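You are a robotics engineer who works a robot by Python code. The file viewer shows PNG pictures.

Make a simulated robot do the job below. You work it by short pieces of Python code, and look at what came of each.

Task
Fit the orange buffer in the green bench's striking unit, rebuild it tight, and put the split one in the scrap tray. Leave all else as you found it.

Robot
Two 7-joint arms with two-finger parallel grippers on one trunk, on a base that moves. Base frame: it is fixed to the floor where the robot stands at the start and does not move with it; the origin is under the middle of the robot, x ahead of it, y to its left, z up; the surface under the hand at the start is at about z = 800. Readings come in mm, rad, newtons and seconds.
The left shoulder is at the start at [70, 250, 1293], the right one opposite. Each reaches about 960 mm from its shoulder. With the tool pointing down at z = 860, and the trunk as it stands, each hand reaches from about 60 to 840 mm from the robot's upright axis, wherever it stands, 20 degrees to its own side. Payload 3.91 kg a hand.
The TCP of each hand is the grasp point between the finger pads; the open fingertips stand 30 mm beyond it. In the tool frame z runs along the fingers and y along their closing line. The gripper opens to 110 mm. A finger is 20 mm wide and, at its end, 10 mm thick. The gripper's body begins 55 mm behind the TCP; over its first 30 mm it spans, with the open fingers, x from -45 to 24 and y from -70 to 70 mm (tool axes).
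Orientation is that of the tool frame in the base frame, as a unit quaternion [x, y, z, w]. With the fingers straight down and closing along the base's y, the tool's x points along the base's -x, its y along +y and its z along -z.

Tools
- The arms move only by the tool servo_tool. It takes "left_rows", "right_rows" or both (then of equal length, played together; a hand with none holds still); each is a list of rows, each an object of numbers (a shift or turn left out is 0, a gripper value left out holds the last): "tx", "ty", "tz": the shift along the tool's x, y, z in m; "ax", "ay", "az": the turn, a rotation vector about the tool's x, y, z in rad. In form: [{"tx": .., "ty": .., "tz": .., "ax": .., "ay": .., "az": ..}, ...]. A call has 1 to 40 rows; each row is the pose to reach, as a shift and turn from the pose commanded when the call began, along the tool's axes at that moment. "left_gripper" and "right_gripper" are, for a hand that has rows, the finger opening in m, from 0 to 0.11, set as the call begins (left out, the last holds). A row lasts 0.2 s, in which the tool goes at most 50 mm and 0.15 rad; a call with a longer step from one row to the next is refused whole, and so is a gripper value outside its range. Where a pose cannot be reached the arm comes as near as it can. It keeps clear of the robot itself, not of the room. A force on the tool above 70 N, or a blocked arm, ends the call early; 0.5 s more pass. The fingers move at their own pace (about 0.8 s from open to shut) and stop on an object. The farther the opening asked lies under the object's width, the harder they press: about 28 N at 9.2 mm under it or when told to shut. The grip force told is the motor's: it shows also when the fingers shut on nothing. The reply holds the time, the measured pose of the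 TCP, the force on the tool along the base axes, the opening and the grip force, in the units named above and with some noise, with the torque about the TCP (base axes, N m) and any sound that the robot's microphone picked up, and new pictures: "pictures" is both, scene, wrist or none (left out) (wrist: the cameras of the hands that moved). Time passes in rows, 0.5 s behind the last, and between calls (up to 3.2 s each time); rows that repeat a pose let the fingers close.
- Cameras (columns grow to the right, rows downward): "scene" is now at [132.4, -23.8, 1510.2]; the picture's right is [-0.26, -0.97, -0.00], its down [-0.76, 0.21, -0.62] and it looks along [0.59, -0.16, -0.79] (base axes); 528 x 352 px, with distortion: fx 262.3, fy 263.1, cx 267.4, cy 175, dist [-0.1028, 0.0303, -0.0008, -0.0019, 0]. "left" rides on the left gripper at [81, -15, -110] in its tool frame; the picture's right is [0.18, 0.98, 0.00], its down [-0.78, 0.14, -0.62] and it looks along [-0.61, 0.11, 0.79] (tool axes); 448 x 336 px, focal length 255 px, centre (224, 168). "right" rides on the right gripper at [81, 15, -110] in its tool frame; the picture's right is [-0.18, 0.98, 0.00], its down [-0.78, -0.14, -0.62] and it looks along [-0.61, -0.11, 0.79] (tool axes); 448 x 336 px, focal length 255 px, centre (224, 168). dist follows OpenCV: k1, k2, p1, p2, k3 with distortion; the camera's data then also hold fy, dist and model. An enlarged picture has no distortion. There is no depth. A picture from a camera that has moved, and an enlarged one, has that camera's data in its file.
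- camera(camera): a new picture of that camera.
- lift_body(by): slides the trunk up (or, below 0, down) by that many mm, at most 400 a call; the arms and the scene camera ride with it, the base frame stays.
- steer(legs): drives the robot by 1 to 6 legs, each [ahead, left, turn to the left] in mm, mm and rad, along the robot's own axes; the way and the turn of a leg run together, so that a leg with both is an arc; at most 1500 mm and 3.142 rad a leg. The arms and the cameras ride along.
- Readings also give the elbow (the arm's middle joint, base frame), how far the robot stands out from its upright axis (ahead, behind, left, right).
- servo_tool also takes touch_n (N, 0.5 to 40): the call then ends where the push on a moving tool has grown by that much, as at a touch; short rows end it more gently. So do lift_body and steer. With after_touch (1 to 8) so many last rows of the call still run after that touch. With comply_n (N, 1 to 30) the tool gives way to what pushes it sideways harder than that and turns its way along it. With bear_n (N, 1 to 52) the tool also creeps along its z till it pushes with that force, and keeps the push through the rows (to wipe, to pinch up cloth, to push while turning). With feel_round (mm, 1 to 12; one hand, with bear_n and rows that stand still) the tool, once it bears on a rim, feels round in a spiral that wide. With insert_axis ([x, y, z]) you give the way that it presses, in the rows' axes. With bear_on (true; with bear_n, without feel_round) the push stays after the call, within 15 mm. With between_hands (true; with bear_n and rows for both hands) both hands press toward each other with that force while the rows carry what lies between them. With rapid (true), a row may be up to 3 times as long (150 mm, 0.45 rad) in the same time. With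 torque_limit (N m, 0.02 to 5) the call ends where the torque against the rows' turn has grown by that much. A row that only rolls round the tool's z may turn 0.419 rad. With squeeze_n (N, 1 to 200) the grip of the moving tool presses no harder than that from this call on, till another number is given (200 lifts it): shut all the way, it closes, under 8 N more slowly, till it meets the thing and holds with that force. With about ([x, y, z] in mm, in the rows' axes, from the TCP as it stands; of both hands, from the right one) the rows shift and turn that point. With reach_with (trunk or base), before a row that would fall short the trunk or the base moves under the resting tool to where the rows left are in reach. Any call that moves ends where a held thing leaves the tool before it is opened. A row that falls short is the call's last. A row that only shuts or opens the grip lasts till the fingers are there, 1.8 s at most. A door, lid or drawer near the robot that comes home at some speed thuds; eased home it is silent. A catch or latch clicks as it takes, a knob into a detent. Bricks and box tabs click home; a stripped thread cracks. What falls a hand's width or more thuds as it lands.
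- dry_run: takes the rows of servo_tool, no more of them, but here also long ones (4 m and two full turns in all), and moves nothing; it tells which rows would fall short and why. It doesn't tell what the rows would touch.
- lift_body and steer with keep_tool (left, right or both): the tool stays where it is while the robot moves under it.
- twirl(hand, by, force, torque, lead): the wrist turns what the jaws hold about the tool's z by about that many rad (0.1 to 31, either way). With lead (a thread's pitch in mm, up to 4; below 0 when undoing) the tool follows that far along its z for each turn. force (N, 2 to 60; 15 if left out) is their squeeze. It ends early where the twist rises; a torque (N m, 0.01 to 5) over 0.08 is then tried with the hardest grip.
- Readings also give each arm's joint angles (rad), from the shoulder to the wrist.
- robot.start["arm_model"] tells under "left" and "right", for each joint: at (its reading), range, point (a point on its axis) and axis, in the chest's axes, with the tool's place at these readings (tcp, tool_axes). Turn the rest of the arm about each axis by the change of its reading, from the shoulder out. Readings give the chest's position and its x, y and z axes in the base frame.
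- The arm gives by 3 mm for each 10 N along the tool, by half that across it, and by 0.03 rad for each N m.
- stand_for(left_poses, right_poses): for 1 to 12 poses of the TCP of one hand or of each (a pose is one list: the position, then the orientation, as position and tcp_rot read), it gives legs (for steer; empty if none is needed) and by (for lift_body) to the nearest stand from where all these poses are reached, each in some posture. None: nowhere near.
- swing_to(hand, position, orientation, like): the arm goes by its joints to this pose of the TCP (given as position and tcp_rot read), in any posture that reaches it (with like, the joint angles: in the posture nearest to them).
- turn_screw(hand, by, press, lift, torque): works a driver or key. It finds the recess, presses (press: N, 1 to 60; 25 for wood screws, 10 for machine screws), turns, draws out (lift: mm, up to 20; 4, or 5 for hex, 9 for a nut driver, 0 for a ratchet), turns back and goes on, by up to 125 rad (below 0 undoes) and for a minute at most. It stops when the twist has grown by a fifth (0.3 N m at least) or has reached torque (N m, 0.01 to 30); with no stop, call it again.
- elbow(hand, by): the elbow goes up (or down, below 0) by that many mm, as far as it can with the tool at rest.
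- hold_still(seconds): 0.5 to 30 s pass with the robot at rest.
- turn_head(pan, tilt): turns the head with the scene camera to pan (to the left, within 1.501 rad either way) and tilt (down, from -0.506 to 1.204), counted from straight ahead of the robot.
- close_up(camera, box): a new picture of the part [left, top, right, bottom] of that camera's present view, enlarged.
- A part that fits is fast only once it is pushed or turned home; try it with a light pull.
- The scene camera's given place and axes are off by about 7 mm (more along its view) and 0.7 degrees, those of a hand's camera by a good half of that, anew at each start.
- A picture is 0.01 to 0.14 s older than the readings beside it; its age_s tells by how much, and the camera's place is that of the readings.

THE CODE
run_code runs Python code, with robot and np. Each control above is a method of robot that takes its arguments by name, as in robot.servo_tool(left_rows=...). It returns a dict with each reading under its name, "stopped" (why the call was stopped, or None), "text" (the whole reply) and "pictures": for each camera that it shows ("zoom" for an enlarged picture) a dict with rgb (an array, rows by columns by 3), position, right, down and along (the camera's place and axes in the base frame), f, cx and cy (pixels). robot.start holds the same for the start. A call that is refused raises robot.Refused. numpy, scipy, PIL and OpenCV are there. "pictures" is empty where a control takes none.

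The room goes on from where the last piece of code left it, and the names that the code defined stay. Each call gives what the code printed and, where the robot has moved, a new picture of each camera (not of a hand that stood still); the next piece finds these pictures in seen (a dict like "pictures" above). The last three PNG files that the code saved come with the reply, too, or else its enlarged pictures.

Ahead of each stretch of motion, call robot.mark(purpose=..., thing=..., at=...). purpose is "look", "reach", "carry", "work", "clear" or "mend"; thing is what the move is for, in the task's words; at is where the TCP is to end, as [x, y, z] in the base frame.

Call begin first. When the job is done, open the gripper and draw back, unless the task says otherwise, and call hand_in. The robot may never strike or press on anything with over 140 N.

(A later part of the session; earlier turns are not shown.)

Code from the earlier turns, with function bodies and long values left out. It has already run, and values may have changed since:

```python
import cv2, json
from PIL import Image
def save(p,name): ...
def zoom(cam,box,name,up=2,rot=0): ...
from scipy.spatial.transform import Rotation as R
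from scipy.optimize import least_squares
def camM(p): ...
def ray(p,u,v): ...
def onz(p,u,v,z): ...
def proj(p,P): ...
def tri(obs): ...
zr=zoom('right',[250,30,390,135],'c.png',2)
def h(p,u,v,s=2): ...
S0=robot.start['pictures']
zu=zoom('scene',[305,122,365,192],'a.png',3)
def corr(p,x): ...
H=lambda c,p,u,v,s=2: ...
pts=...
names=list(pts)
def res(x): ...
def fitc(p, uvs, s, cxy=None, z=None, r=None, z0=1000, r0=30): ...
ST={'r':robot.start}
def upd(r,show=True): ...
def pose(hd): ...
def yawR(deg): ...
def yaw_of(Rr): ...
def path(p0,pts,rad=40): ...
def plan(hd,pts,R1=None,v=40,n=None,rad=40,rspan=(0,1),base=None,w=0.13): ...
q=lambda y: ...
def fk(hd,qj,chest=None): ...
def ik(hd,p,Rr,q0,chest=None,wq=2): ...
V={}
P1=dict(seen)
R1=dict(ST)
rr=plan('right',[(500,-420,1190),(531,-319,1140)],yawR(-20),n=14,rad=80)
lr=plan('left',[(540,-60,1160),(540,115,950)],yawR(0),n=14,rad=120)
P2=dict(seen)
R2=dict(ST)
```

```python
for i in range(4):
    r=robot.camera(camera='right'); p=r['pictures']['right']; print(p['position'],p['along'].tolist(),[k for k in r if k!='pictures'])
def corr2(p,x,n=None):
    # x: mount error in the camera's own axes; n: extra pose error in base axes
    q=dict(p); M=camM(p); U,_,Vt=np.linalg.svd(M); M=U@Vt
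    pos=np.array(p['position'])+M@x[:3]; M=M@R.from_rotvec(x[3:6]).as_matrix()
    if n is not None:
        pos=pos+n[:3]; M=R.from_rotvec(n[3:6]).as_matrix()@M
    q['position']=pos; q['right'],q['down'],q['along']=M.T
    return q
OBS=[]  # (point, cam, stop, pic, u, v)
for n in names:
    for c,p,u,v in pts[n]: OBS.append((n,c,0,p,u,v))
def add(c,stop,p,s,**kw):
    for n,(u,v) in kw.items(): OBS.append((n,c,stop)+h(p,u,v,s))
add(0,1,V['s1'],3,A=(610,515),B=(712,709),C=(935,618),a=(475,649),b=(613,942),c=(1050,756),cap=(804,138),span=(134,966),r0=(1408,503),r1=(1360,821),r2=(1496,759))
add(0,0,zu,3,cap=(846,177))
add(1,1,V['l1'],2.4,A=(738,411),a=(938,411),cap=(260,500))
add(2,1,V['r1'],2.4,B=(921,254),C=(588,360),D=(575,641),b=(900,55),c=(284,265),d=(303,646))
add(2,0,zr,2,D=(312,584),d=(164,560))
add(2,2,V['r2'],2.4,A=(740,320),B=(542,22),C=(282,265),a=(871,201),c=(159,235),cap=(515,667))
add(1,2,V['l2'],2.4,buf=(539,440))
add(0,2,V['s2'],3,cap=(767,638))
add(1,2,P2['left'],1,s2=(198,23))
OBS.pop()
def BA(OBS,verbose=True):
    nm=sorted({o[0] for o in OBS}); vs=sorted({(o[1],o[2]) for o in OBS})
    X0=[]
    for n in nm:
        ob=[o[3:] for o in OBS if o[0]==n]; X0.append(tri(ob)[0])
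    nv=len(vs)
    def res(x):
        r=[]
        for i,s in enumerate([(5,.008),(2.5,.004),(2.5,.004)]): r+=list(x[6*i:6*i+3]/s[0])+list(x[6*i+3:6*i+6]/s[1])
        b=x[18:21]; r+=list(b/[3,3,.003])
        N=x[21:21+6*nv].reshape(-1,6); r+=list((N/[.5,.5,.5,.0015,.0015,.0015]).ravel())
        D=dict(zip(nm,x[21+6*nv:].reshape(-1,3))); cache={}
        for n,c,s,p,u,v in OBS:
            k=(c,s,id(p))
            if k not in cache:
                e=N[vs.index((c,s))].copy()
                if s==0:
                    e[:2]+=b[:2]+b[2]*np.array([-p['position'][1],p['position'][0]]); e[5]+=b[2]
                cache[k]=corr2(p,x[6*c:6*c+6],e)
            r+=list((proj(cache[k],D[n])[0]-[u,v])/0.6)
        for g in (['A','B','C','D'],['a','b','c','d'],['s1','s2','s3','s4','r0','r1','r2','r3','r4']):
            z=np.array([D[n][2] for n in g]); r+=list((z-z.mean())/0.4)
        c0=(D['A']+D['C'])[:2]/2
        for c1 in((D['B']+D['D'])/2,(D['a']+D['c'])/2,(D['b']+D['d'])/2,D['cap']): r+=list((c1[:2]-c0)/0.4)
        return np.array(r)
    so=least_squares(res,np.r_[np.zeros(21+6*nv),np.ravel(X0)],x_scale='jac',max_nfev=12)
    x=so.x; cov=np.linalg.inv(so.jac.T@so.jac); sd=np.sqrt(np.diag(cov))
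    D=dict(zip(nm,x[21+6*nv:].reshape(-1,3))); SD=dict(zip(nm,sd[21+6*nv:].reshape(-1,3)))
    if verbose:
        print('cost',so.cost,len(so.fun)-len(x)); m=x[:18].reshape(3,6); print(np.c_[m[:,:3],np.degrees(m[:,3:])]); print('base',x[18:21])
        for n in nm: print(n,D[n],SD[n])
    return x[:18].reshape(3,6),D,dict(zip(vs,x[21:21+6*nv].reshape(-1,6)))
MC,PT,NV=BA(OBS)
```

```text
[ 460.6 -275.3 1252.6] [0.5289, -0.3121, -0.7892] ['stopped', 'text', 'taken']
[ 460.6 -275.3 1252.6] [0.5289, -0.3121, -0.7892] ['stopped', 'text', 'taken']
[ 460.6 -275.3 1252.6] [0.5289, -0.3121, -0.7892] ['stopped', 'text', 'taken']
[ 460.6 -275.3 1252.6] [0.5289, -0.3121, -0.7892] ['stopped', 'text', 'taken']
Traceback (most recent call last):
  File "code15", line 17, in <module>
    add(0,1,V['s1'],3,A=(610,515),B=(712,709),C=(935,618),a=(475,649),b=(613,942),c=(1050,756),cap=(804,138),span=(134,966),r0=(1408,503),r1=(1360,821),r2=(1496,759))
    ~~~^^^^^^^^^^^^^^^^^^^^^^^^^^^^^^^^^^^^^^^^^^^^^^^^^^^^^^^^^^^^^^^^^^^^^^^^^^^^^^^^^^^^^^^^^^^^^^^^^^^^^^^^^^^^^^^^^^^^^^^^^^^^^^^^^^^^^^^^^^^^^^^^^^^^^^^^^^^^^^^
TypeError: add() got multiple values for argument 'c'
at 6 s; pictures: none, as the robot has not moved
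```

```python
OBS=[]
for n in names:
    for c,p,u,v in pts[n]: OBS.append((n,c,0,p,u,v))
def add(cam_,stop_,p_,s_,**kw):
    for n,(u,v) in kw.items(): OBS.append((n,cam_,stop_)+h(p_,u,v,s_))
add(0,1,V['s1'],3,A=(610,515),B=(712,709),C=(935,618),a=(475,649),b=(613,942),c=(1050,756),cap=(804,138),span=(134,966),r0=(1408,503),r1=(1360,821),r2=(1496,759))
add(0,0,zu,3,cap=(846,177))
add(1,1,V['l1'],2.4,A=(738,411),a=(938,411),cap=(260,500))
add(2,1,V['r1'],2.4,B=(921,254),C=(588,360),D=(575,641),b=(900,55),c=(284,265),d=(303,646))
add(2,0,zr,2,D=(312,584),d=(164,560))
add(2,2,V['r2'],2.4,A=(740,320),B=(542,22),C=(282,265),a=(871,201),c=(159,235),cap=(515,667))
add(1,2,V['l2'],2.4,buf=(539,440))
add(0,2,V['s2'],3,cap=(767,638))
def BA(OBS,verbose=True):
    nm=sorted({o[0] for o in OBS}); vs=sorted({(o[1],o[2]) for o in OBS})
    X0=[]
    for n in nm:
        ob=[o[3:] for o in OBS if o[0]==n]; X0.append(tri(ob)[0])
    nv=len(vs)
    def res(x):
        r=[]
        for i,s in enumerate([(5,.008),(2.5,.004),(2.5,.004)]): r+=list(x[6*i:6*i+3]/s[0])+list(x[6*i+3:6*i+6]/s[1])
        b=x[18:21]; r+=list(b/[3,3,.003])
        N=x[21:21+6*nv].reshape(-1,6); r+=list((N/[.5,.5,.5,.0015,.0015,.0015]).ravel())
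        D=dict(zip(nm,x[21+6*nv:].reshape(-1,3))); cache={}
        for n,c,s,p,u,v in OBS:
            k=(c,s,id(p))
            if k not in cache:
                e=N[vs.index((c,s))].copy()
                if s==0:
                    e[:2]+=b[:2]+b[2]*np.array([-p['position'][1],p['position'][0]]); e[5]+=b[2]
                cache[k]=corr2(p,x[6*c:6*c+6],e)
            r+=list((proj(cache[k],D[n])[0]-[u,v])/0.6)
        for g in (['A','B','C','D'],['a','b','c','d'],['s1','s2','s3','s4','r0','r1','r2','r3','r4']):
            z=np.array([D[n][2] for n in g]); r+=list((z-z.mean())/0.4)
        c0=(D['A']+D['C'])[:2]/2
        for c1 in((D['B']+D['D'])/2,(D['a']+D['c'])/2,(D['b']+D['d'])/2,D['cap']): r+=list((c1[:2]-c0)/0.4)
        return np.array(r)
    so=least_squares(res,np.r_[np.zeros(21+6*nv),np.ravel(X0)],x_scale='jac',max_nfev=8)
    x=so.x; cov=np.linalg.inv(so.jac.T@so.jac); sd=np.sqrt(np.diag(cov))
    D=dict(zip(nm,x[21+6*nv:].reshape(-1,3))); SD=dict(zip(nm,sd[21+6*nv:].reshape(-1,3)))
    if verbose:
        print('cost',so.cost,len(so.fun)-len(x)); m=x[:18].reshape(3,6); print(np.c_[m[:,:3],np.degrees(m[:,3:])]); print('base',x[18:21])
        for n in nm: print(n,D[n],SD[n])
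    return x[:18].reshape(3,6),D,dict(zip(vs,x[21:21+6*nv].reshape(-1,6)))
MC,PT,NV=BA(OBS)
for k,v in NV.items(): print(k,v[:3],np.degrees(v[3:]))
```

```text
cost 29.45806652310982 100
[[-0.35 -0.84 -5.31  0.33  0.49  0.7 ]
 [ 3.19 -0.72 -2.15 -0.2   0.03  0.32]
 [ 0.52  3.1   5.41  0.19 -0.06 -0.05]]
base [ 0.99  1.46 -0.  ]
A [ 564.11 -278.1   898.01] [1.63 1.59 2.1 ]
B [ 495.14 -287.84  898.  ] [1.62 1.6  2.1 ]
C [ 504.86 -357.16  897.81] [1.62 1.6  2.07]
D [ 573.87 -347.42  897.92] [1.64 1.62 2.12]
a [ 577.14 -237.09  818.65] [1.68 1.62 2.27]
b [ 470.5  -252.35  818.51] [1.68 1.65 2.27]
buf [550.78 124.08 822.41] [1.97 1.82 2.83]
c [ 491.82 -398.55  818.41] [1.67 1.64 2.23]
cap [ 534.2  -317.32 1083.56] [1.6  1.57 1.92]
d [ 598.76 -383.11  818.5 ] [1.69 1.64 2.28]
r0 [ 546.65 -547.9   816.87] [1.94 1.84 2.35]
r1 [ 446.37 -481.34  816.78] [1.82 1.75 2.34]
r2 [ 453.48 -530.65  816.84] [1.86 1.81 2.34]
r3 [ 460.58 -579.78  816.84] [1.94 1.91 2.35]
r4 [ 467.55 -629.05  816.86] [2.   2.   2.35]
s1 [507.98  -0.47 816.91] [1.8  1.83 2.35]
s2 [495.23  89.13 816.82] [1.84 1.95 2.34]
s3 [475.88 201.65 816.93] [1.92 2.16 2.34]
s4 [406.96 192.2  816.82] [1.89 2.16 2.34]
span [ 502.19 -115.78  817.67] [1.85 1.71 2.99]
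tube [ 557.32 -625.79  836.45] [2.36 2.32 3.36]
(0, 0) [-0.05 -0.08  0.04] [-0.03 -0.01 -0.03]
(0, 1) [ 0.04 -0.01  0.05] [ 0.01 -0.01 -0.02]
(0, 2) [-0.01  0.1  -0.04] [0.03 0.01 0.02]
(1, 0) [0.23 0.09 0.15] [ 0.02 -0.07 -0.05]
(1, 1) [0.21 0.02 0.12] [ 0.02 -0.03  0.01]
(1, 2) [-0.54  0.   -0.22] [-0.    0.08  0.01]
(2, 0) [-0.16  0.03 -0.15] [-0.05  0.03  0.05]
(2, 1) [ 0.04  0.21 -0.04] [ 0.09  0.   -0.01]
(2, 2) [ 0.23 -0.36  0.1 ] [-0.05  0.01 -0.05]
at 6 s; pictures: none, as the robot has not moved
```

```python
V['rfA']=zoom('right',[100,115,180,175],'a.png',2.4)
V['rfB']=zoom('right',[270,88,350,148],'b.png',2.4)
def tool_cam(p,hd,st=None):
    st=ST if st is None else st
    P=np.array(st[hd+'_position']); Rr=R.from_quat(st[hd+'_tcp_rot']).inv(); q=dict(p)
    q['position']=Rr.apply(p['position']-P)
    for k in('right','down','along'): q[k]=Rr.apply(p[k])
    return q
for nm_,pp,hd,st in [('r0',S0['right'],'right',robot.start),('r1',P1['right'],'right',R1),('r2',P2['right'],'right',R2),('l0',S0['left'],'left',robot.start),('l1',P1['left'],'left',R1),('l2',P2['left'],'left',R2)]:
    q=tool_cam(pp,hd,st); print(nm_,q['position'],np.round(q['right'],4).tolist(),np.round(q['along'],4).tolist())
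V['rfC']=zoom('scene',[258,128,318,168],'c.png',2.4)
```

```text
a.png 5.60 times; it has an f, cx and cy of its own (336, 448, 3) 1426.0 694.4 296.8
b.png 5.60 times; it has an f, cx and cy of its own (336, 448, 3) 1426.0 -257.6 448.0
r0 [  79.82   15.72 -110.91] [-0.1779, 0.984, -0.0002] [-0.6064, -0.1096, 0.7877]
r1 [  80.42   15.62 -110.01] [-0.1776, 0.9841, 0.0005] [-0.6068, -0.1099, 0.7873]
r2 [  81.19   15.35 -109.99] [-0.1773, 0.9841, 0.0011] [-0.6071, -0.1103, 0.7869]
l0 [  82.   -15.1 -110.1] [0.1796, 0.9837, 0.0003] [-0.6044, 0.1101, 0.789]
l1 [  81.94  -14.02 -108.16] [0.1774, 0.9842, -0.0002] [-0.6056, 0.1092, 0.7883]
l2 [  79.95  -16.7  -111.52] [0.1784, 0.984, 0.0014] [-0.6055, 0.1087, 0.7883]
c.png 8.73 times; it has an f, cx and cy of its own (354, 528, 3) 2291.1 82.3 413.4
at 6 s; pictures: a.png, b.png, c.png
```

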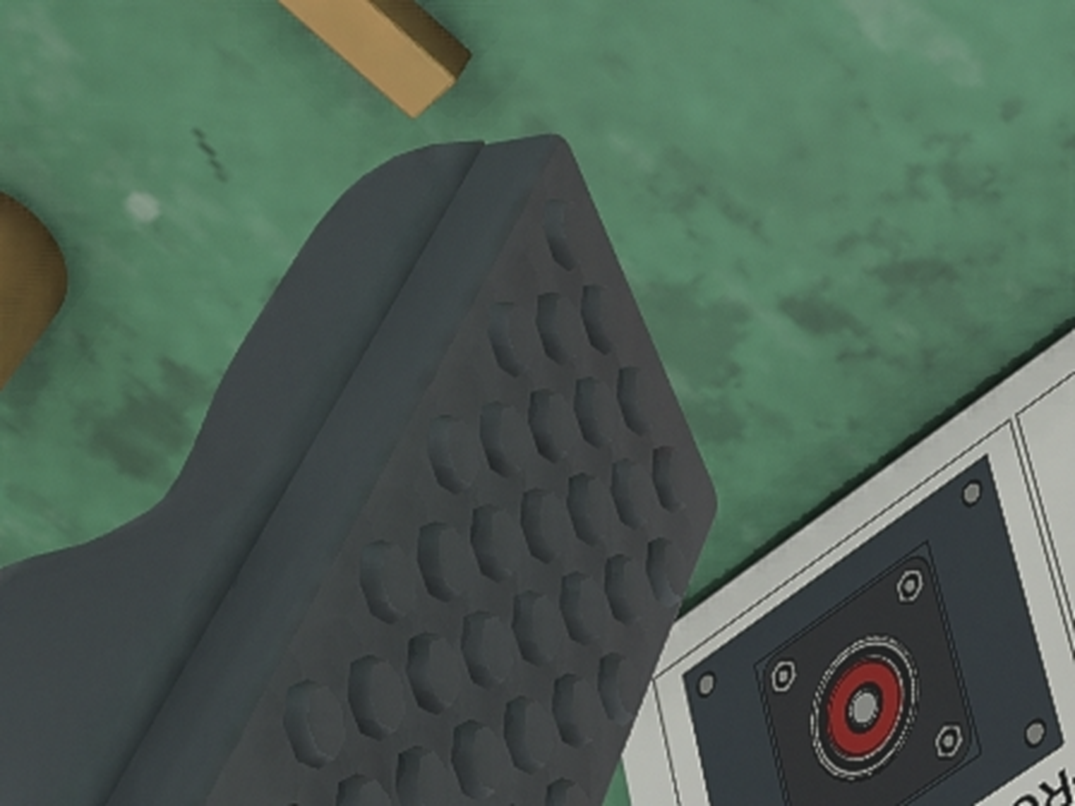

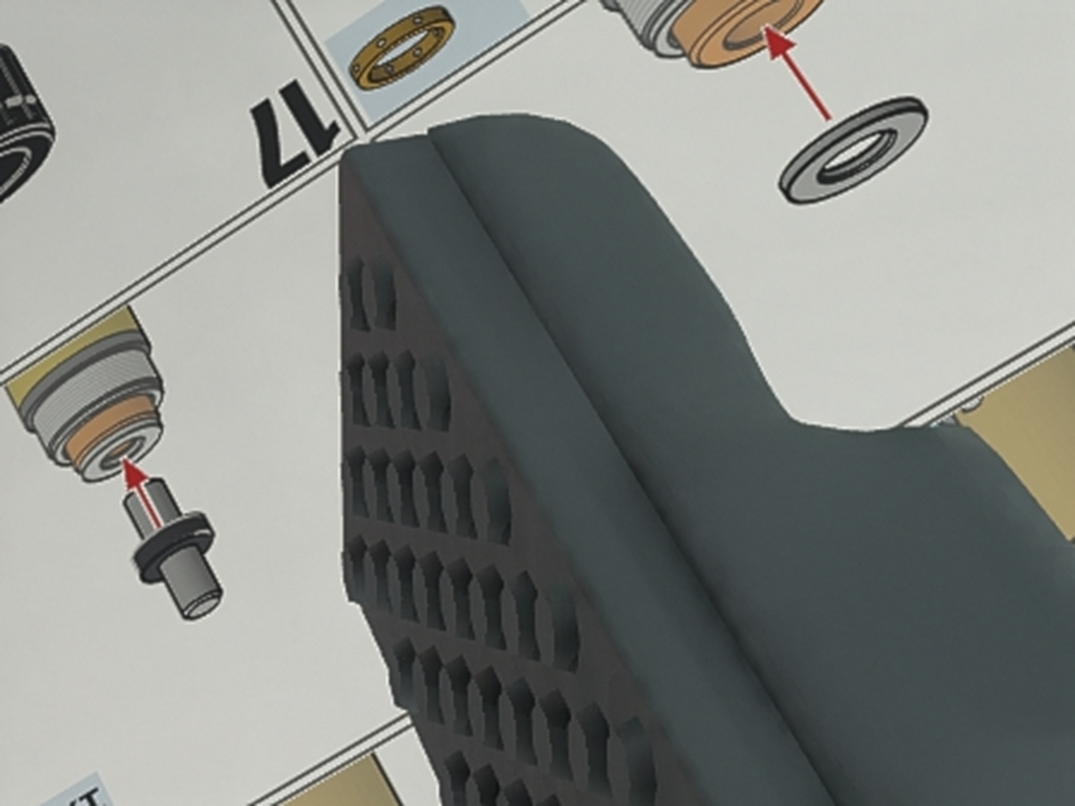

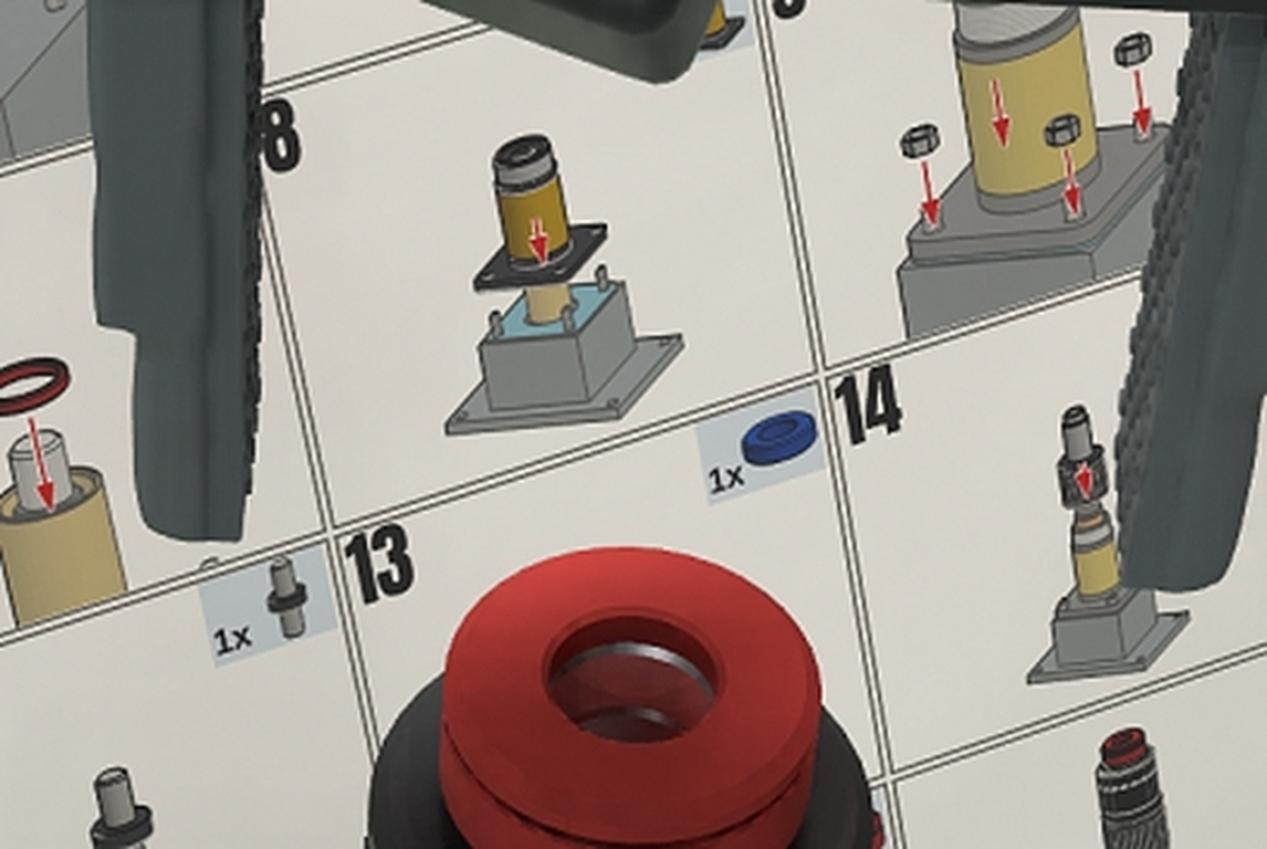

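```python
def nomcam(hd):
    s=1 if hd=='right' else -1
    pos=np.array([81.,15*s,-110]); al=-pos/np.linalg.norm(pos)
    al=np.array([-0.6062,-0.1095*s,0.7878]); al/=np.linalg.norm(al)
    rt=np.array([-0.1778*s,0.9841,0]); rt-=al*(rt@al); rt/=np.linalg.norm(rt)
    return dict(position=pos,right=rt,down=np.cross(al,rt),along=al)
def intool(p,hd,x=None):
    q=dict(p); q.update(nomcam(hd)); return corr2(q,MC[2 if hd=='right' else 1] if x is None else x)
def campose(p,hd):
    n=nomcam(hd); M=camM(p); U,_,Vt=np.linalg.svd(M); M=U@Vt; Rm=M@camM(n).T
    return np.array(p['position'])-Rm@n['position'],R.from_matrix(Rm)
def ony(p,u,v,y):
    o,d=ray(p,u,v); return o+d*(y-o[1])/d[1]
for x in (np.zeros(6),MC[2]):
    A_=intool(V['rfA'],'right',x);B_=intool(V['rfB'],'right',x)
    print([onz(*h(A_,562,133,2.4),30),onz(*h(A_,720,503,2.4),30),onz(*h(B_,339,146,2.4),30),onz(*h(B_,349,597,2.4),30)])
print(campose(P2['right'],'right')[0],campose(P2['left'],'left')[0],campose(S0['right'],'right')[0],campose(S0['left'],'left')[0],campose(P1['right'],'right')[0],campose(P1['left'],'left')[0])
V['rs1']=zoom('right',[0,200,160,290],'a.png',2.4)
V['rs2']=zoom('right',[280,170,448,260],'b.png',2.4)
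```

```text
[array([ 15.5 , -48.33,  30.  ]), array([ -5.38, -48.3 ,  30.  ]), array([15.74, 44.84, 30.  ]), array([-6.77, 45.12, 30.  ])]
[array([ 11.4 , -47.79,  30.  ]), array([ -9.06, -47.73,  30.  ]), array([11.66, 43.68, 30.  ]), array([-10.38,  43.93,  30.  ])]
[ 531.13 -317.36 1142.41] [539.75 114.79 950.34] [ 384.61 -468.48 1257.73] [ 492.35  -88.42 1202.23] [ 428.96 -617.24 1256.48] [ 537.97 -236.65 1200.9 ]
a.png 2.80 times; it has an f, cx and cy of its own (336, 448, 3) 713.0 627.2 -47.6
b.png 2.67 times; it has an f, cx and cy of its own (336, 448, 3) 679.0 -149.3 42.7
at 6 s; pictures: a.png, b.png
```

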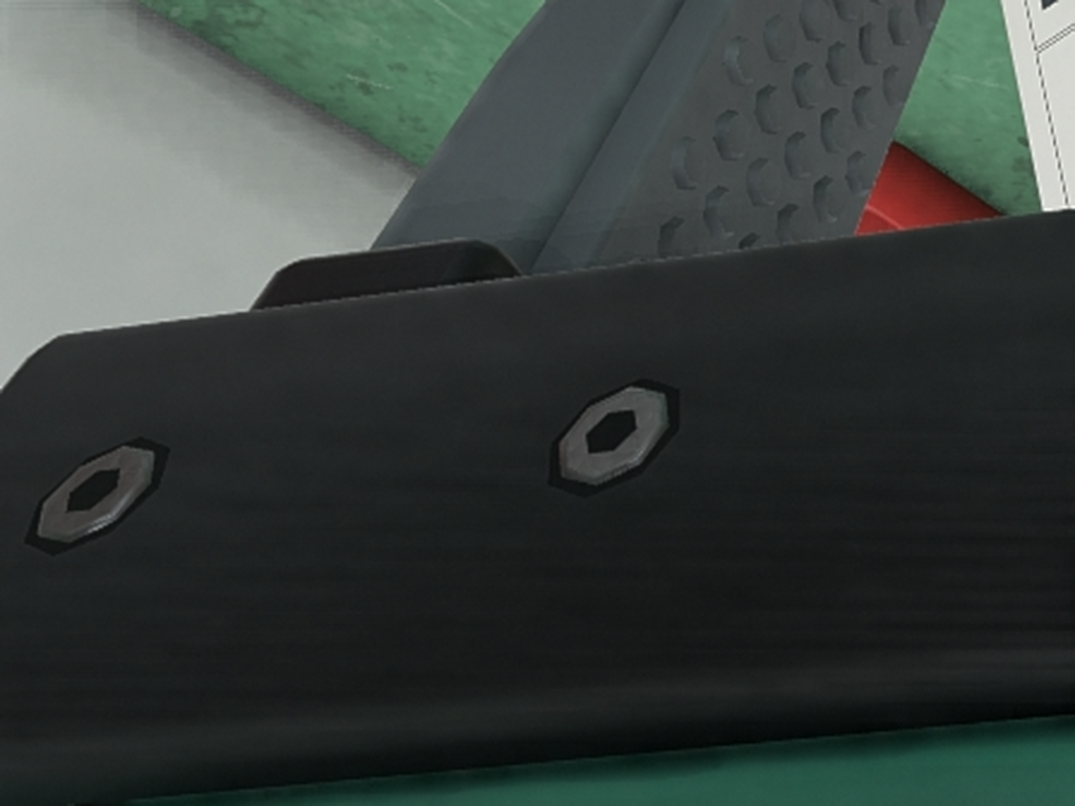

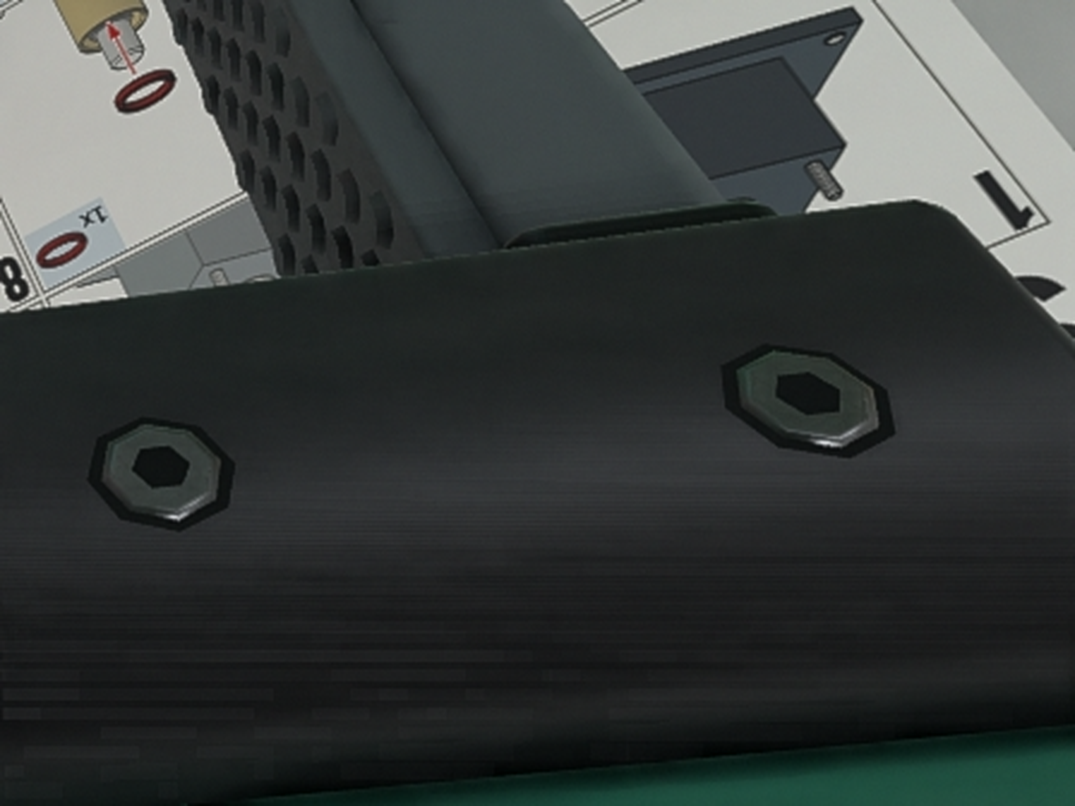

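```python
V['lfA']=zoom('left',[125,100,205,160],'a.png',2.4)
V['lfB']=zoom('left',[240,118,320,178],'b.png',2.4)
V['ls1']=robot.close_up(camera='left',box=[0,170,168,260])['pictures']['zoom']
V['ls2']=robot.close_up(camera='left',box=[288,200,448,290])['pictures']['zoom']
a=np.hstack([V['ls1']['rgb'],V['ls2']['rgb']])
def crop(p,box,s): return cv2.resize(np.ascontiguousarray(p['rgb'][box[1]:box[3],box[0]:box[2]]),None,fx=s,fy=s,interpolation=cv2.INTER_CUBIC)
b=np.hstack([crop(P1['right'],(100,118,156,174),4),crop(P1['right'],(300,84,356,140),4),crop(P1['left'],(95,95,151,151),4),crop(P1['left'],(288,126,344,182),4)])
Image.fromarray(np.vstack([a,b]).astype(np.uint8)).resize((1792,1120),Image.LANCZOS).save('c.png')
```

```text
a.png 5.60 times; it has an f, cx and cy of its own (336, 448, 3) 1426.0 554.4 380.8
b.png 5.60 times; it has an f, cx and cy of its own (336, 448, 3) 1426.0 -89.6 280.0
at 6 s; pictures: a.png, b.png, c.png
```

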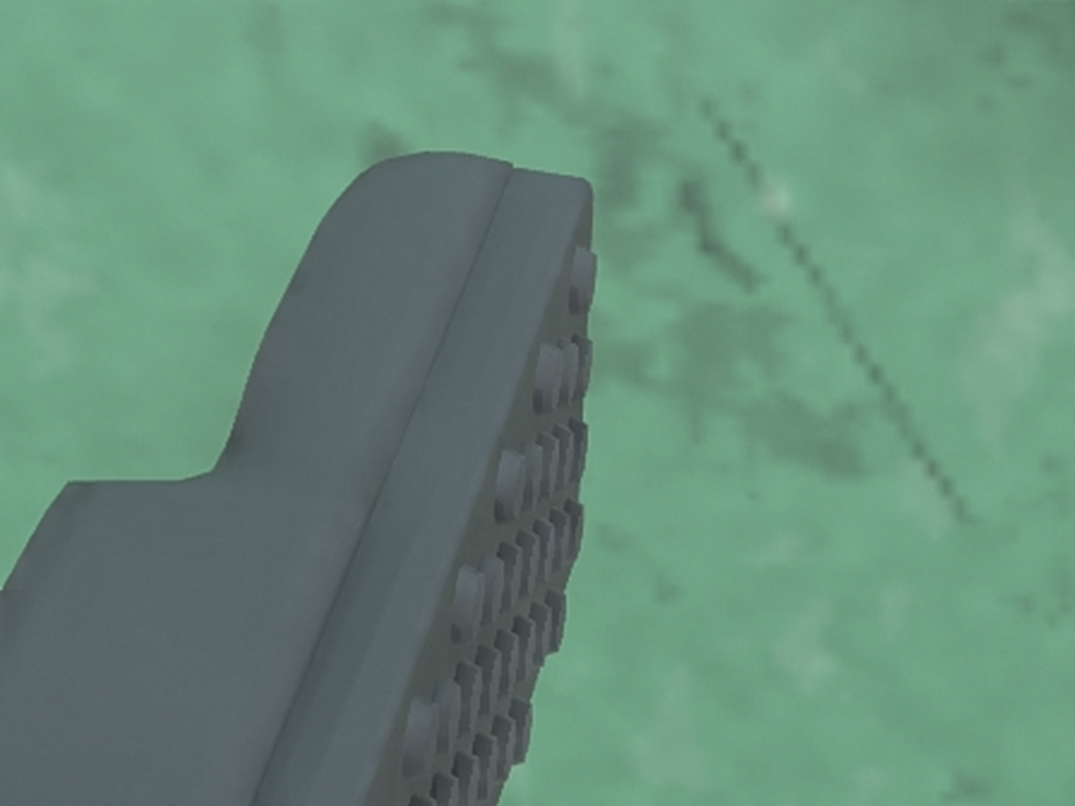

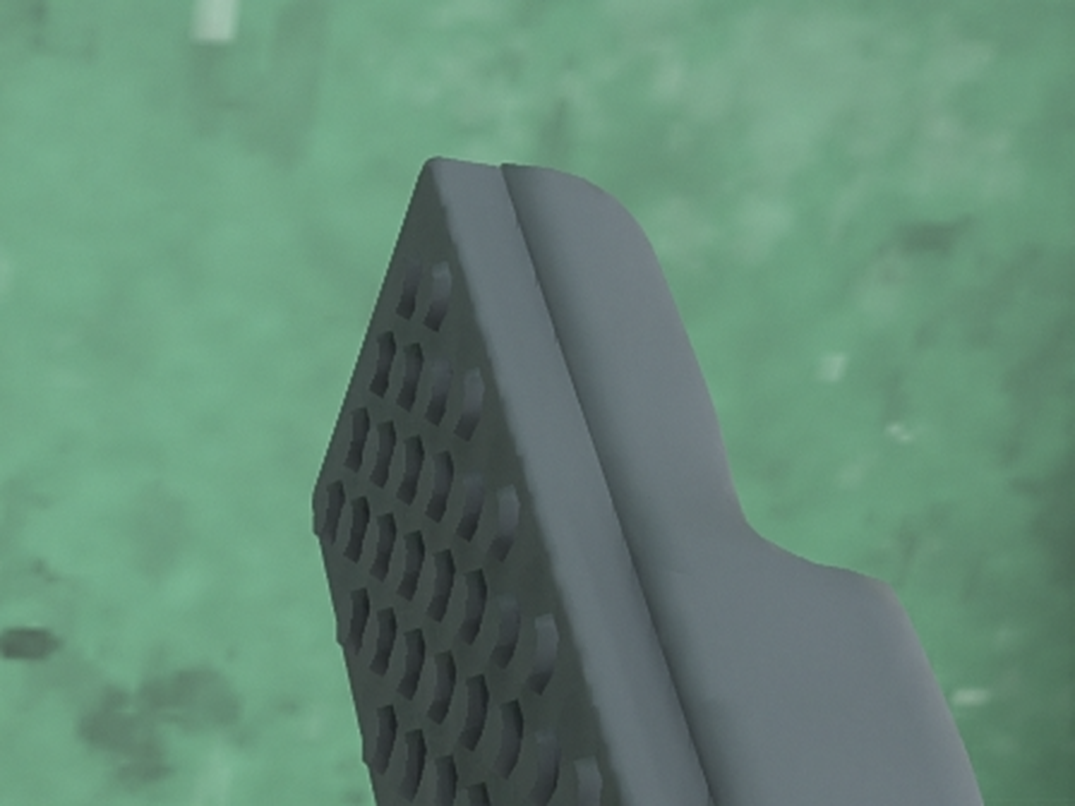

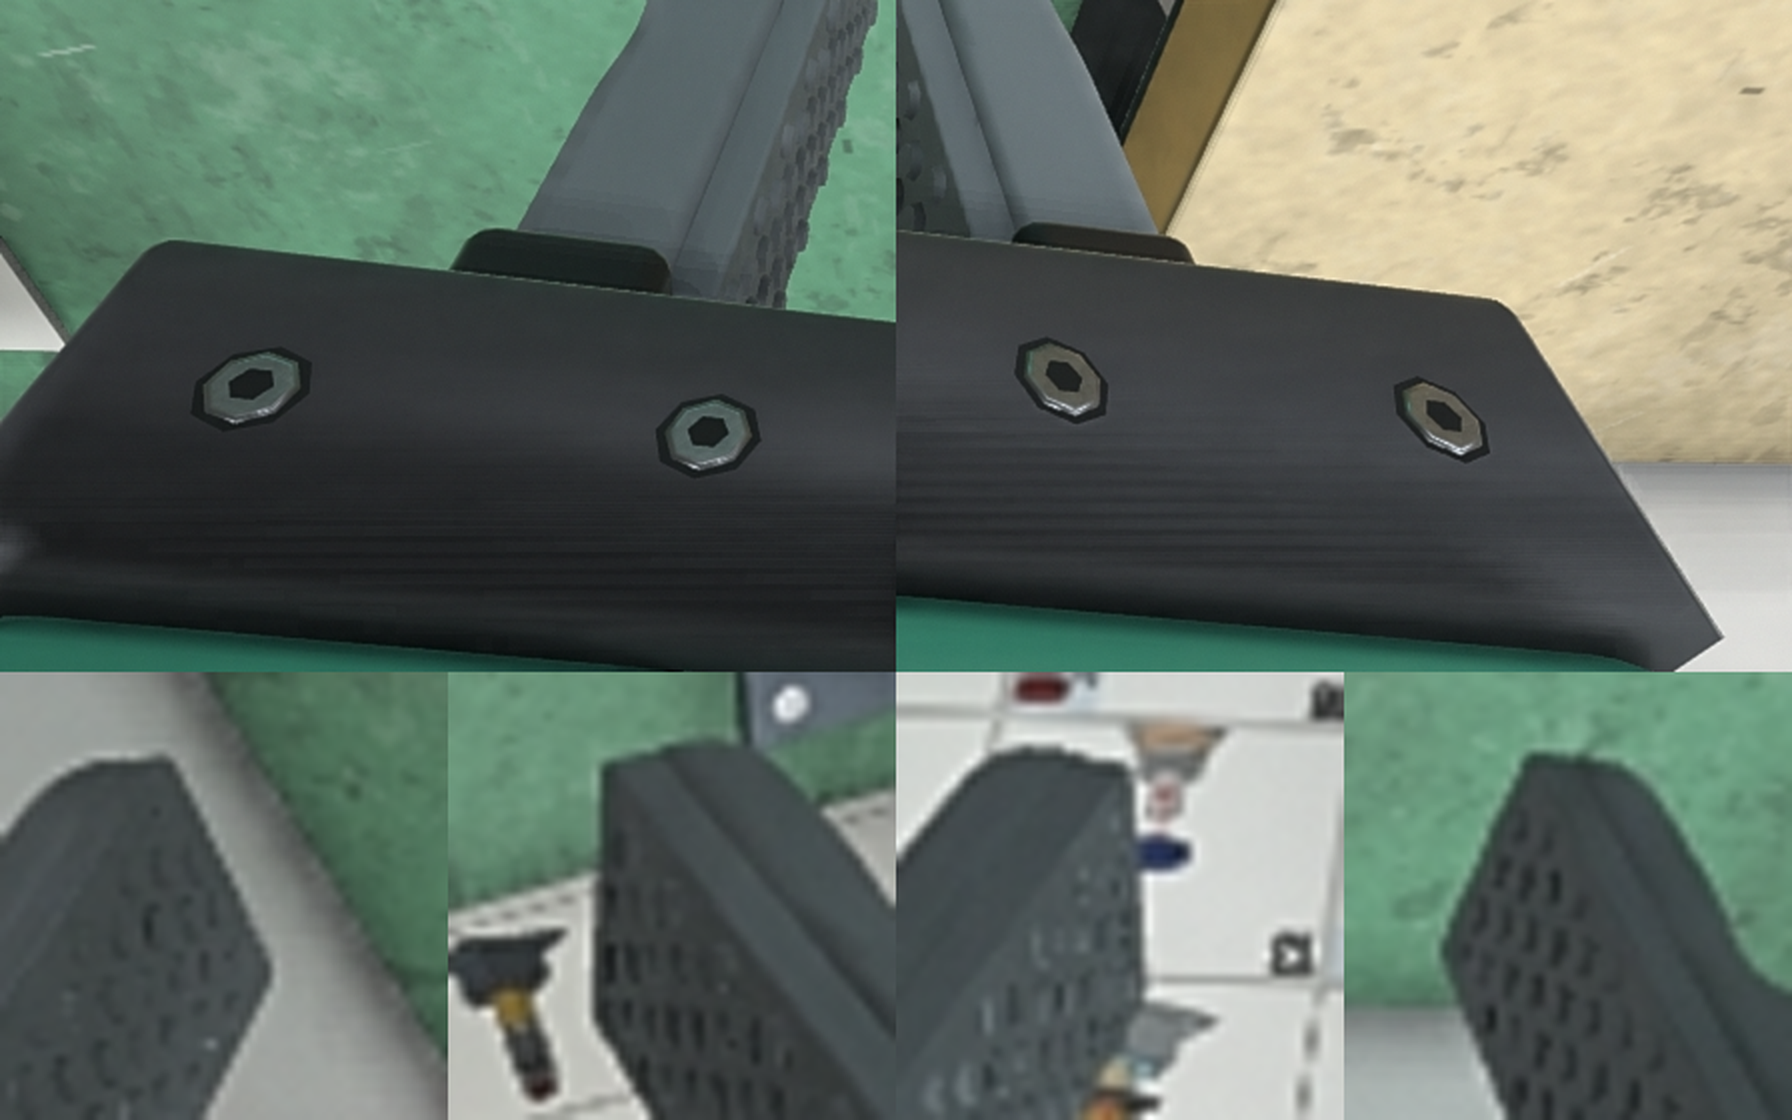

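```python
def h(p,u,v,s=2): return (p,(u+.5)/s,(v+.5)/s)
OBS=[(n,c,s,p,u+.5,v+.5) for n,c,s,p,u,v in OBS]
G=[] # (cam, pic, u, v, kind, sx, sy, w, sigma)
def g(c,p,s,u,v,kind,sx,sy,w=0,sg=1.0,o=(0,0)):
    _,a,b=h(p,u,v,s); G.append((c,p,a+o[0],b+o[1],kind,sx,sy,w,sg))
g(2,V['rfA'],2.4,563,134,'t',1,-1,84.8,1.5);g(2,V['rfA'],2.4,720,503,'t',-1,-1,84.8,1.5);g(2,V['rfB'],2.4,339,146,'t',1,1,84.8,1.5)
g(1,V['lfA'],2.4,594,180,'t',1,-1,60,1.5);g(1,V['lfB'],2.4,428,155,'t',1,1,60,1.5);g(1,V['lfB'],2.4,312,495,'t',-1,1,60,2)
g(2,P1['right'],8,170,85,'t',1,-1,110.1,.5,(100,118));g(2,P1['right'],8,274,300,'t',-1,-1,110.1,.5,(100,118));g(2,P1['right'],8,155,93,'t',1,1,110.1,.5,(300,84));g(2,P1['right'],8,147,348,'t',-1,1,110.1,1,(300,84))
g(1,P1['left'],8,237,92,'t',1,-1,110.1,.5,(95,95));g(1,P1['left'],8,186,80,'t',1,1,110.1,.5,(288,126));g(1,P1['left'],8,98,280,'t',-1,1,110.1,.5,(288,126))
g(2,V['rs1'],2.4,95,494,'o',1,-1,sg=.7);g(2,V['rs1'],2.4,613,434,'i',1,-1,sg=.7);g(2,V['rs2'],2.4,161,467,'i',1,1,sg=.7);g(2,V['rs2'],2.4,808,393,'o',1,1,sg=.7)
g(1,V['ls1'],2,251,384,'o',1,-1,sg=.7);g(1,V['ls1'],2,708,433,'i',1,-1,sg=.7);g(1,V['ls2'],2,167,376,'i',1,1,sg=.7);g(1,V['ls2'],2,547,415,'o',1,1,sg=.7)
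GN=[dict(o[1],**nomcam('right' if o[0]==2 else 'left')) for o in G]
def gres(m,y):
    r=[]
    for (c,p,u,v,k,sx,sy,w,sg),pn in zip(G,GN):
        P=[sx*y[0],sy*(w/2+y[1]),y[2]] if k=='t' else [y[3],sy*(y[4] if k=='o' else y[5]),y[6]]
        r+=list((proj(corr2(pn,m[c]),P)[0]-[u,v])/sg)
    return r+[(y[0]-10)/1,(y[1]-.7)/2,(y[2]-30)/3]
def BA(OBS,verbose=True,planes=(['A','B','C','D'],['a','b','c','d'],['s1','s2','s3','s4','r0','r1','r2','r3','r4'])):
    nm=sorted({o[0] for o in OBS}); vs=sorted({(o[1],o[2]) for o in OBS})
    X0=[tri([o[3:] for o in OBS if o[0]==n])[0] for n in nm]; nv=len(vs)
    def res(x):
        r=gres(x[:18].reshape(3,6),x[-7:]); x=x[:-7]
        for i,s in enumerate([(5,.008),(2.5,.004),(2.5,.004)]): r+=list(x[6*i:6*i+3]/s[0])+list(x[6*i+3:6*i+6]/s[1])
        b=x[18:21]; r+=list(b/[3,3,.003])
        N=x[21:21+6*nv].reshape(-1,6); r+=list((N/[.5,.5,.5,.0015,.0015,.0015]).ravel())
        D=dict(zip(nm,x[21+6*nv:].reshape(-1,3))); cache={}
        for n,c,s,p,u,v in OBS:
            k=(c,s,id(p))
            if k not in cache:
                e=N[vs.index((c,s))].copy()
                if s==0:
                    e[:2]+=b[:2]+b[2]*np.array([-p['position'][1],p['position'][0]]); e[5]+=b[2]
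                cache[k]=corr2(p,x[6*c:6*c+6],e)
            r+=list((proj(cache[k],D[n])[0]-[u,v])/0.6)
        for g_ in planes:
            z=np.array([D[n][2] for n in g_]); r+=list((z-z.mean())/0.4)
        c0=(D['A']+D['C'])[:2]/2
        for c1 in((D['B']+D['D'])/2,(D['a']+D['c'])/2,(D['b']+D['d'])/2,D['cap']): r+=list((c1[:2]-c0)/0.4)
        return np.array(r)
    so=least_squares(res,np.r_[np.zeros(21+6*nv),np.ravel(X0),10,.7,30,20,55,33,-63],x_scale='jac',max_nfev=8)
    x=so.x; sd=np.sqrt(np.diag(np.linalg.inv(so.jac.T@so.jac)))
    D=dict(zip(nm,x[21+6*nv:-7].reshape(-1,3))); SD=dict(zip(nm,sd[21+6*nv:-7].reshape(-1,3)))
    if verbose:
        print('cost',so.cost,len(so.fun)-len(x)); m=x[:18].reshape(3,6); print(np.c_[m[:,:3],np.degrees(m[:,3:])]); print('base',x[18:21],'grip',x[-7:],sd[-7:]); print(so.fun[:2*len(G)])
        for n in nm: print(n,D[n],SD[n])
    return x[:18].reshape(3,6),D,dict(zip(vs,x[21:21+6*nv].reshape(-1,6)))
MC,PT,NV=BA(OBS)
for k,v in NV.items(): print(k,v[:3],np.degrees(v[3:]))
```

```text
cost 43.146709355992925 138
[[-0.72 -2.87 -2.5   0.38  0.36  0.73]
 [ 3.23  0.98  0.41 -0.24  0.03  0.28]
 [ 2.65  5.7  10.19  0.32 -0.12  0.05]]
base [ 0.95  0.83 -0.  ] grip [  9.66   0.92  25.17  23.59  45.99  25.23 -69.1 ] [0.09 0.24 1.57 0.39 0.38 0.21 1.49]
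[ 0.18  0.29  0.04  0.21 -0.45  1.14 -0.73 -0.19  0.4  -0.02  0.47  0.96 -0.03 -0.2   0.07 -0.09 -0.26 -1.11 -0.65 -0.58 -0.21 -0.33 -0.38 -0.67 -0.69 -1.09
 -0.07 -0.56  0.05 -0.16  0.17  0.31  0.1   0.27  0.3   0.17  0.03 -0.9  -0.19  0.22  0.24  0.65]
A [ 568.16 -277.73  896.87] [0.77 0.46 1.79]
B [ 499.25 -287.5   896.86] [0.68 0.45 1.77]
C [ 508.86 -356.68  896.77] [0.7  0.49 1.76]
D [ 577.71 -347.05  896.75] [0.83 0.57 1.8 ]
a [ 581.27 -236.66  817.42] [0.85 0.49 1.91]
b [ 474.68 -251.87  817.33] [0.75 0.51 1.91]
buf [553.96 124.62 822.27] [1.17 0.71 2.6 ]
c [ 495.76 -397.8   817.28] [0.77 0.57 1.88]
cap [ 538.11 -317.04 1082.6 ] [0.69 0.44 1.69]
d [ 602.43 -382.58  817.31] [0.91 0.63 1.92]
r0 [ 550.24 -546.59  816.51] [1.17 0.96 2.03]
r1 [ 450.2  -480.23  816.42] [0.97 0.8  2.02]
r2 [ 457.28 -529.39  816.48] [1.02 0.89 2.02]
r3 [ 464.35 -578.25  816.48] [1.13 1.02 2.03]
r4 [ 471.27 -627.33  816.5 ] [1.19 1.13 2.03]
s1 [511.56   0.09 816.54] [0.96 0.77 2.03]
s2 [498.71  89.62 816.47] [0.99 0.91 2.03]
s3 [479.24 202.09 816.57] [1.04 1.14 2.02]
s4 [410.36 192.49 816.45] [0.96 1.13 2.02]
span [ 506.07 -115.17  816.89] [1.11 0.61 2.75]
tube [ 560.81 -624.12  836.  ] [1.74 1.7  3.14]
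(0, 0) [-0.1  -0.03  0.07] [-0.03 -0.01 -0.02]
(0, 1) [ 0.11 -0.06 -0.  ] [ 0.   -0.01 -0.02]
(0, 2) [-0.    0.09 -0.03] [0.02 0.01 0.02]
(1, 0) [ 0.39  0.08 -0.03] [ 0.02 -0.08 -0.02]
(1, 1) [ 0.62 -0.14  0.33] [-0.02 -0.05  0.02]
(1, 2) [-0.35 -0.05 -0.14] [-0.01  0.05  0.  ]
(2, 0) [-0.27 -0.03 -0.11] [-0.06  0.05  0.06]
(2, 1) [-0.11  0.17 -0.1 ] [0.06 0.04 0.02]
(2, 2) [-0.29 -0.04  0.03] [-0.02  0.05 -0.03]
at 6 s; pictures: none, as the robot has not moved
```

```python
CMD={'right':(np.array([531.,-319,1140]),yawR(-20)),'left':(np.array([540.,115,950]),yawR(0))}
def mv(hd,pts,R1=None,grip=None,v=40,n=None,rad=40,rspan=(0,1),hold=0,show=True,w=0.13,**kw):
    base=CMD[hd]; R1=base[1] if R1 is None else R1
    rows=plan(hd,pts,R1,v=v,n=n,rad=rad,rspan=rspan,base=base,w=w); rows+=[rows[-1]]*hold
    a={hd+'_rows':rows}; a.update(kw)
    if grip is not None: a[hd+'_gripper']=grip/1000
    r=upd(robot.servo_tool(**a),False)
    if r['stopped']: print('STOPPED',r['stopped']); CMD[hd]=pose(hd)
    else: CMD[hd]=(np.array(pts[-1],float),R1)
    if show: brief(hd,r)
    return r
KNOWN=('clock','left_','right_','trunk','robot x','stands','chest','head','left joints','right joints')
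def brief(hd,r=None):
    r=ST['r'] if r is None else r
    p,Rr=pose(hd); z=Rr.apply([0,0,1])
    print(hd,'t',r['clock'],'p',p,'yaw %.1f'%yaw_of(Rr),'lean',np.degrees(z[:2]),'F',r[hd+'_wrist_force'],'T',r[hd+'_ft_torque'],'w',r[hd+'_grip_width'],'gf',r[hd+'_grip_force'],'j',r[hd+'_joint angles'],'el',r[hd+'_elbow'])
    for l in r['text'].split('\n'):
        if not l.startswith(KNOWN) or 'mean' in l: print('   >',l)
robot.mark(purpose='reach',thing='striking unit nose',at=[537,-317,1100])
r=mv('right',[(537,-317,1100)],yawR(-140),w=0.145)
```

```text
right t 10.1 p [ 535.8 -315.6 1100.9] yaw -139.9 lean [0.11 0.04] F [-0.7, -0.1, 0.6] T [-0.03, -0.02, 0.02] w 84.7 gf 0.0 j [1.333, 0.761, -1.285, 2.084, -1.667, 1.756, 0.588] el [410.9, -660.5, 1224.8]
at 10 s; pictures: scene, right
```

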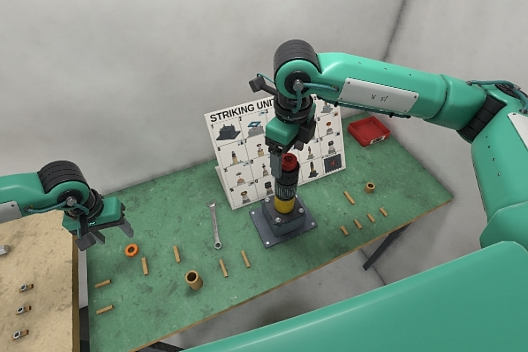

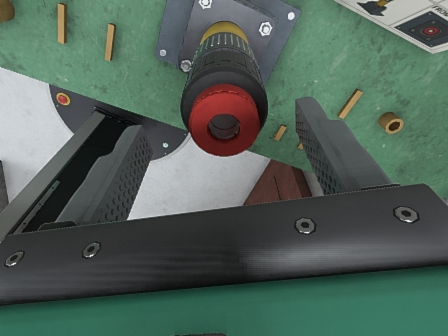

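```python
P3=dict(seen)
V['r3']=zoom('right',[140,0,320,135],'a.png',2.4)
V['r3b']=zoom('right',[164,75,284,165],'b.png',2.4)
V['r3c']=zoom('right',[268,60,448,195],'c.png',2.4)
print(campose(P3['right'],'right')[0])
```

```text
a.png 2.49 times; it has an f, cx and cy of its own (336, 448, 3) 633.8 209.1 418.1
b.png 3.73 times; it has an f, cx and cy of its own (336, 448, 3) 950.7 224.0 347.2
c.png 2.49 times; it has an f, cx and cy of its own (336, 448, 3) 633.8 -109.5 268.8
[ 536.78 -315.73 1102.71]
at 10 s; pictures: a.png, b.png, c.png
```

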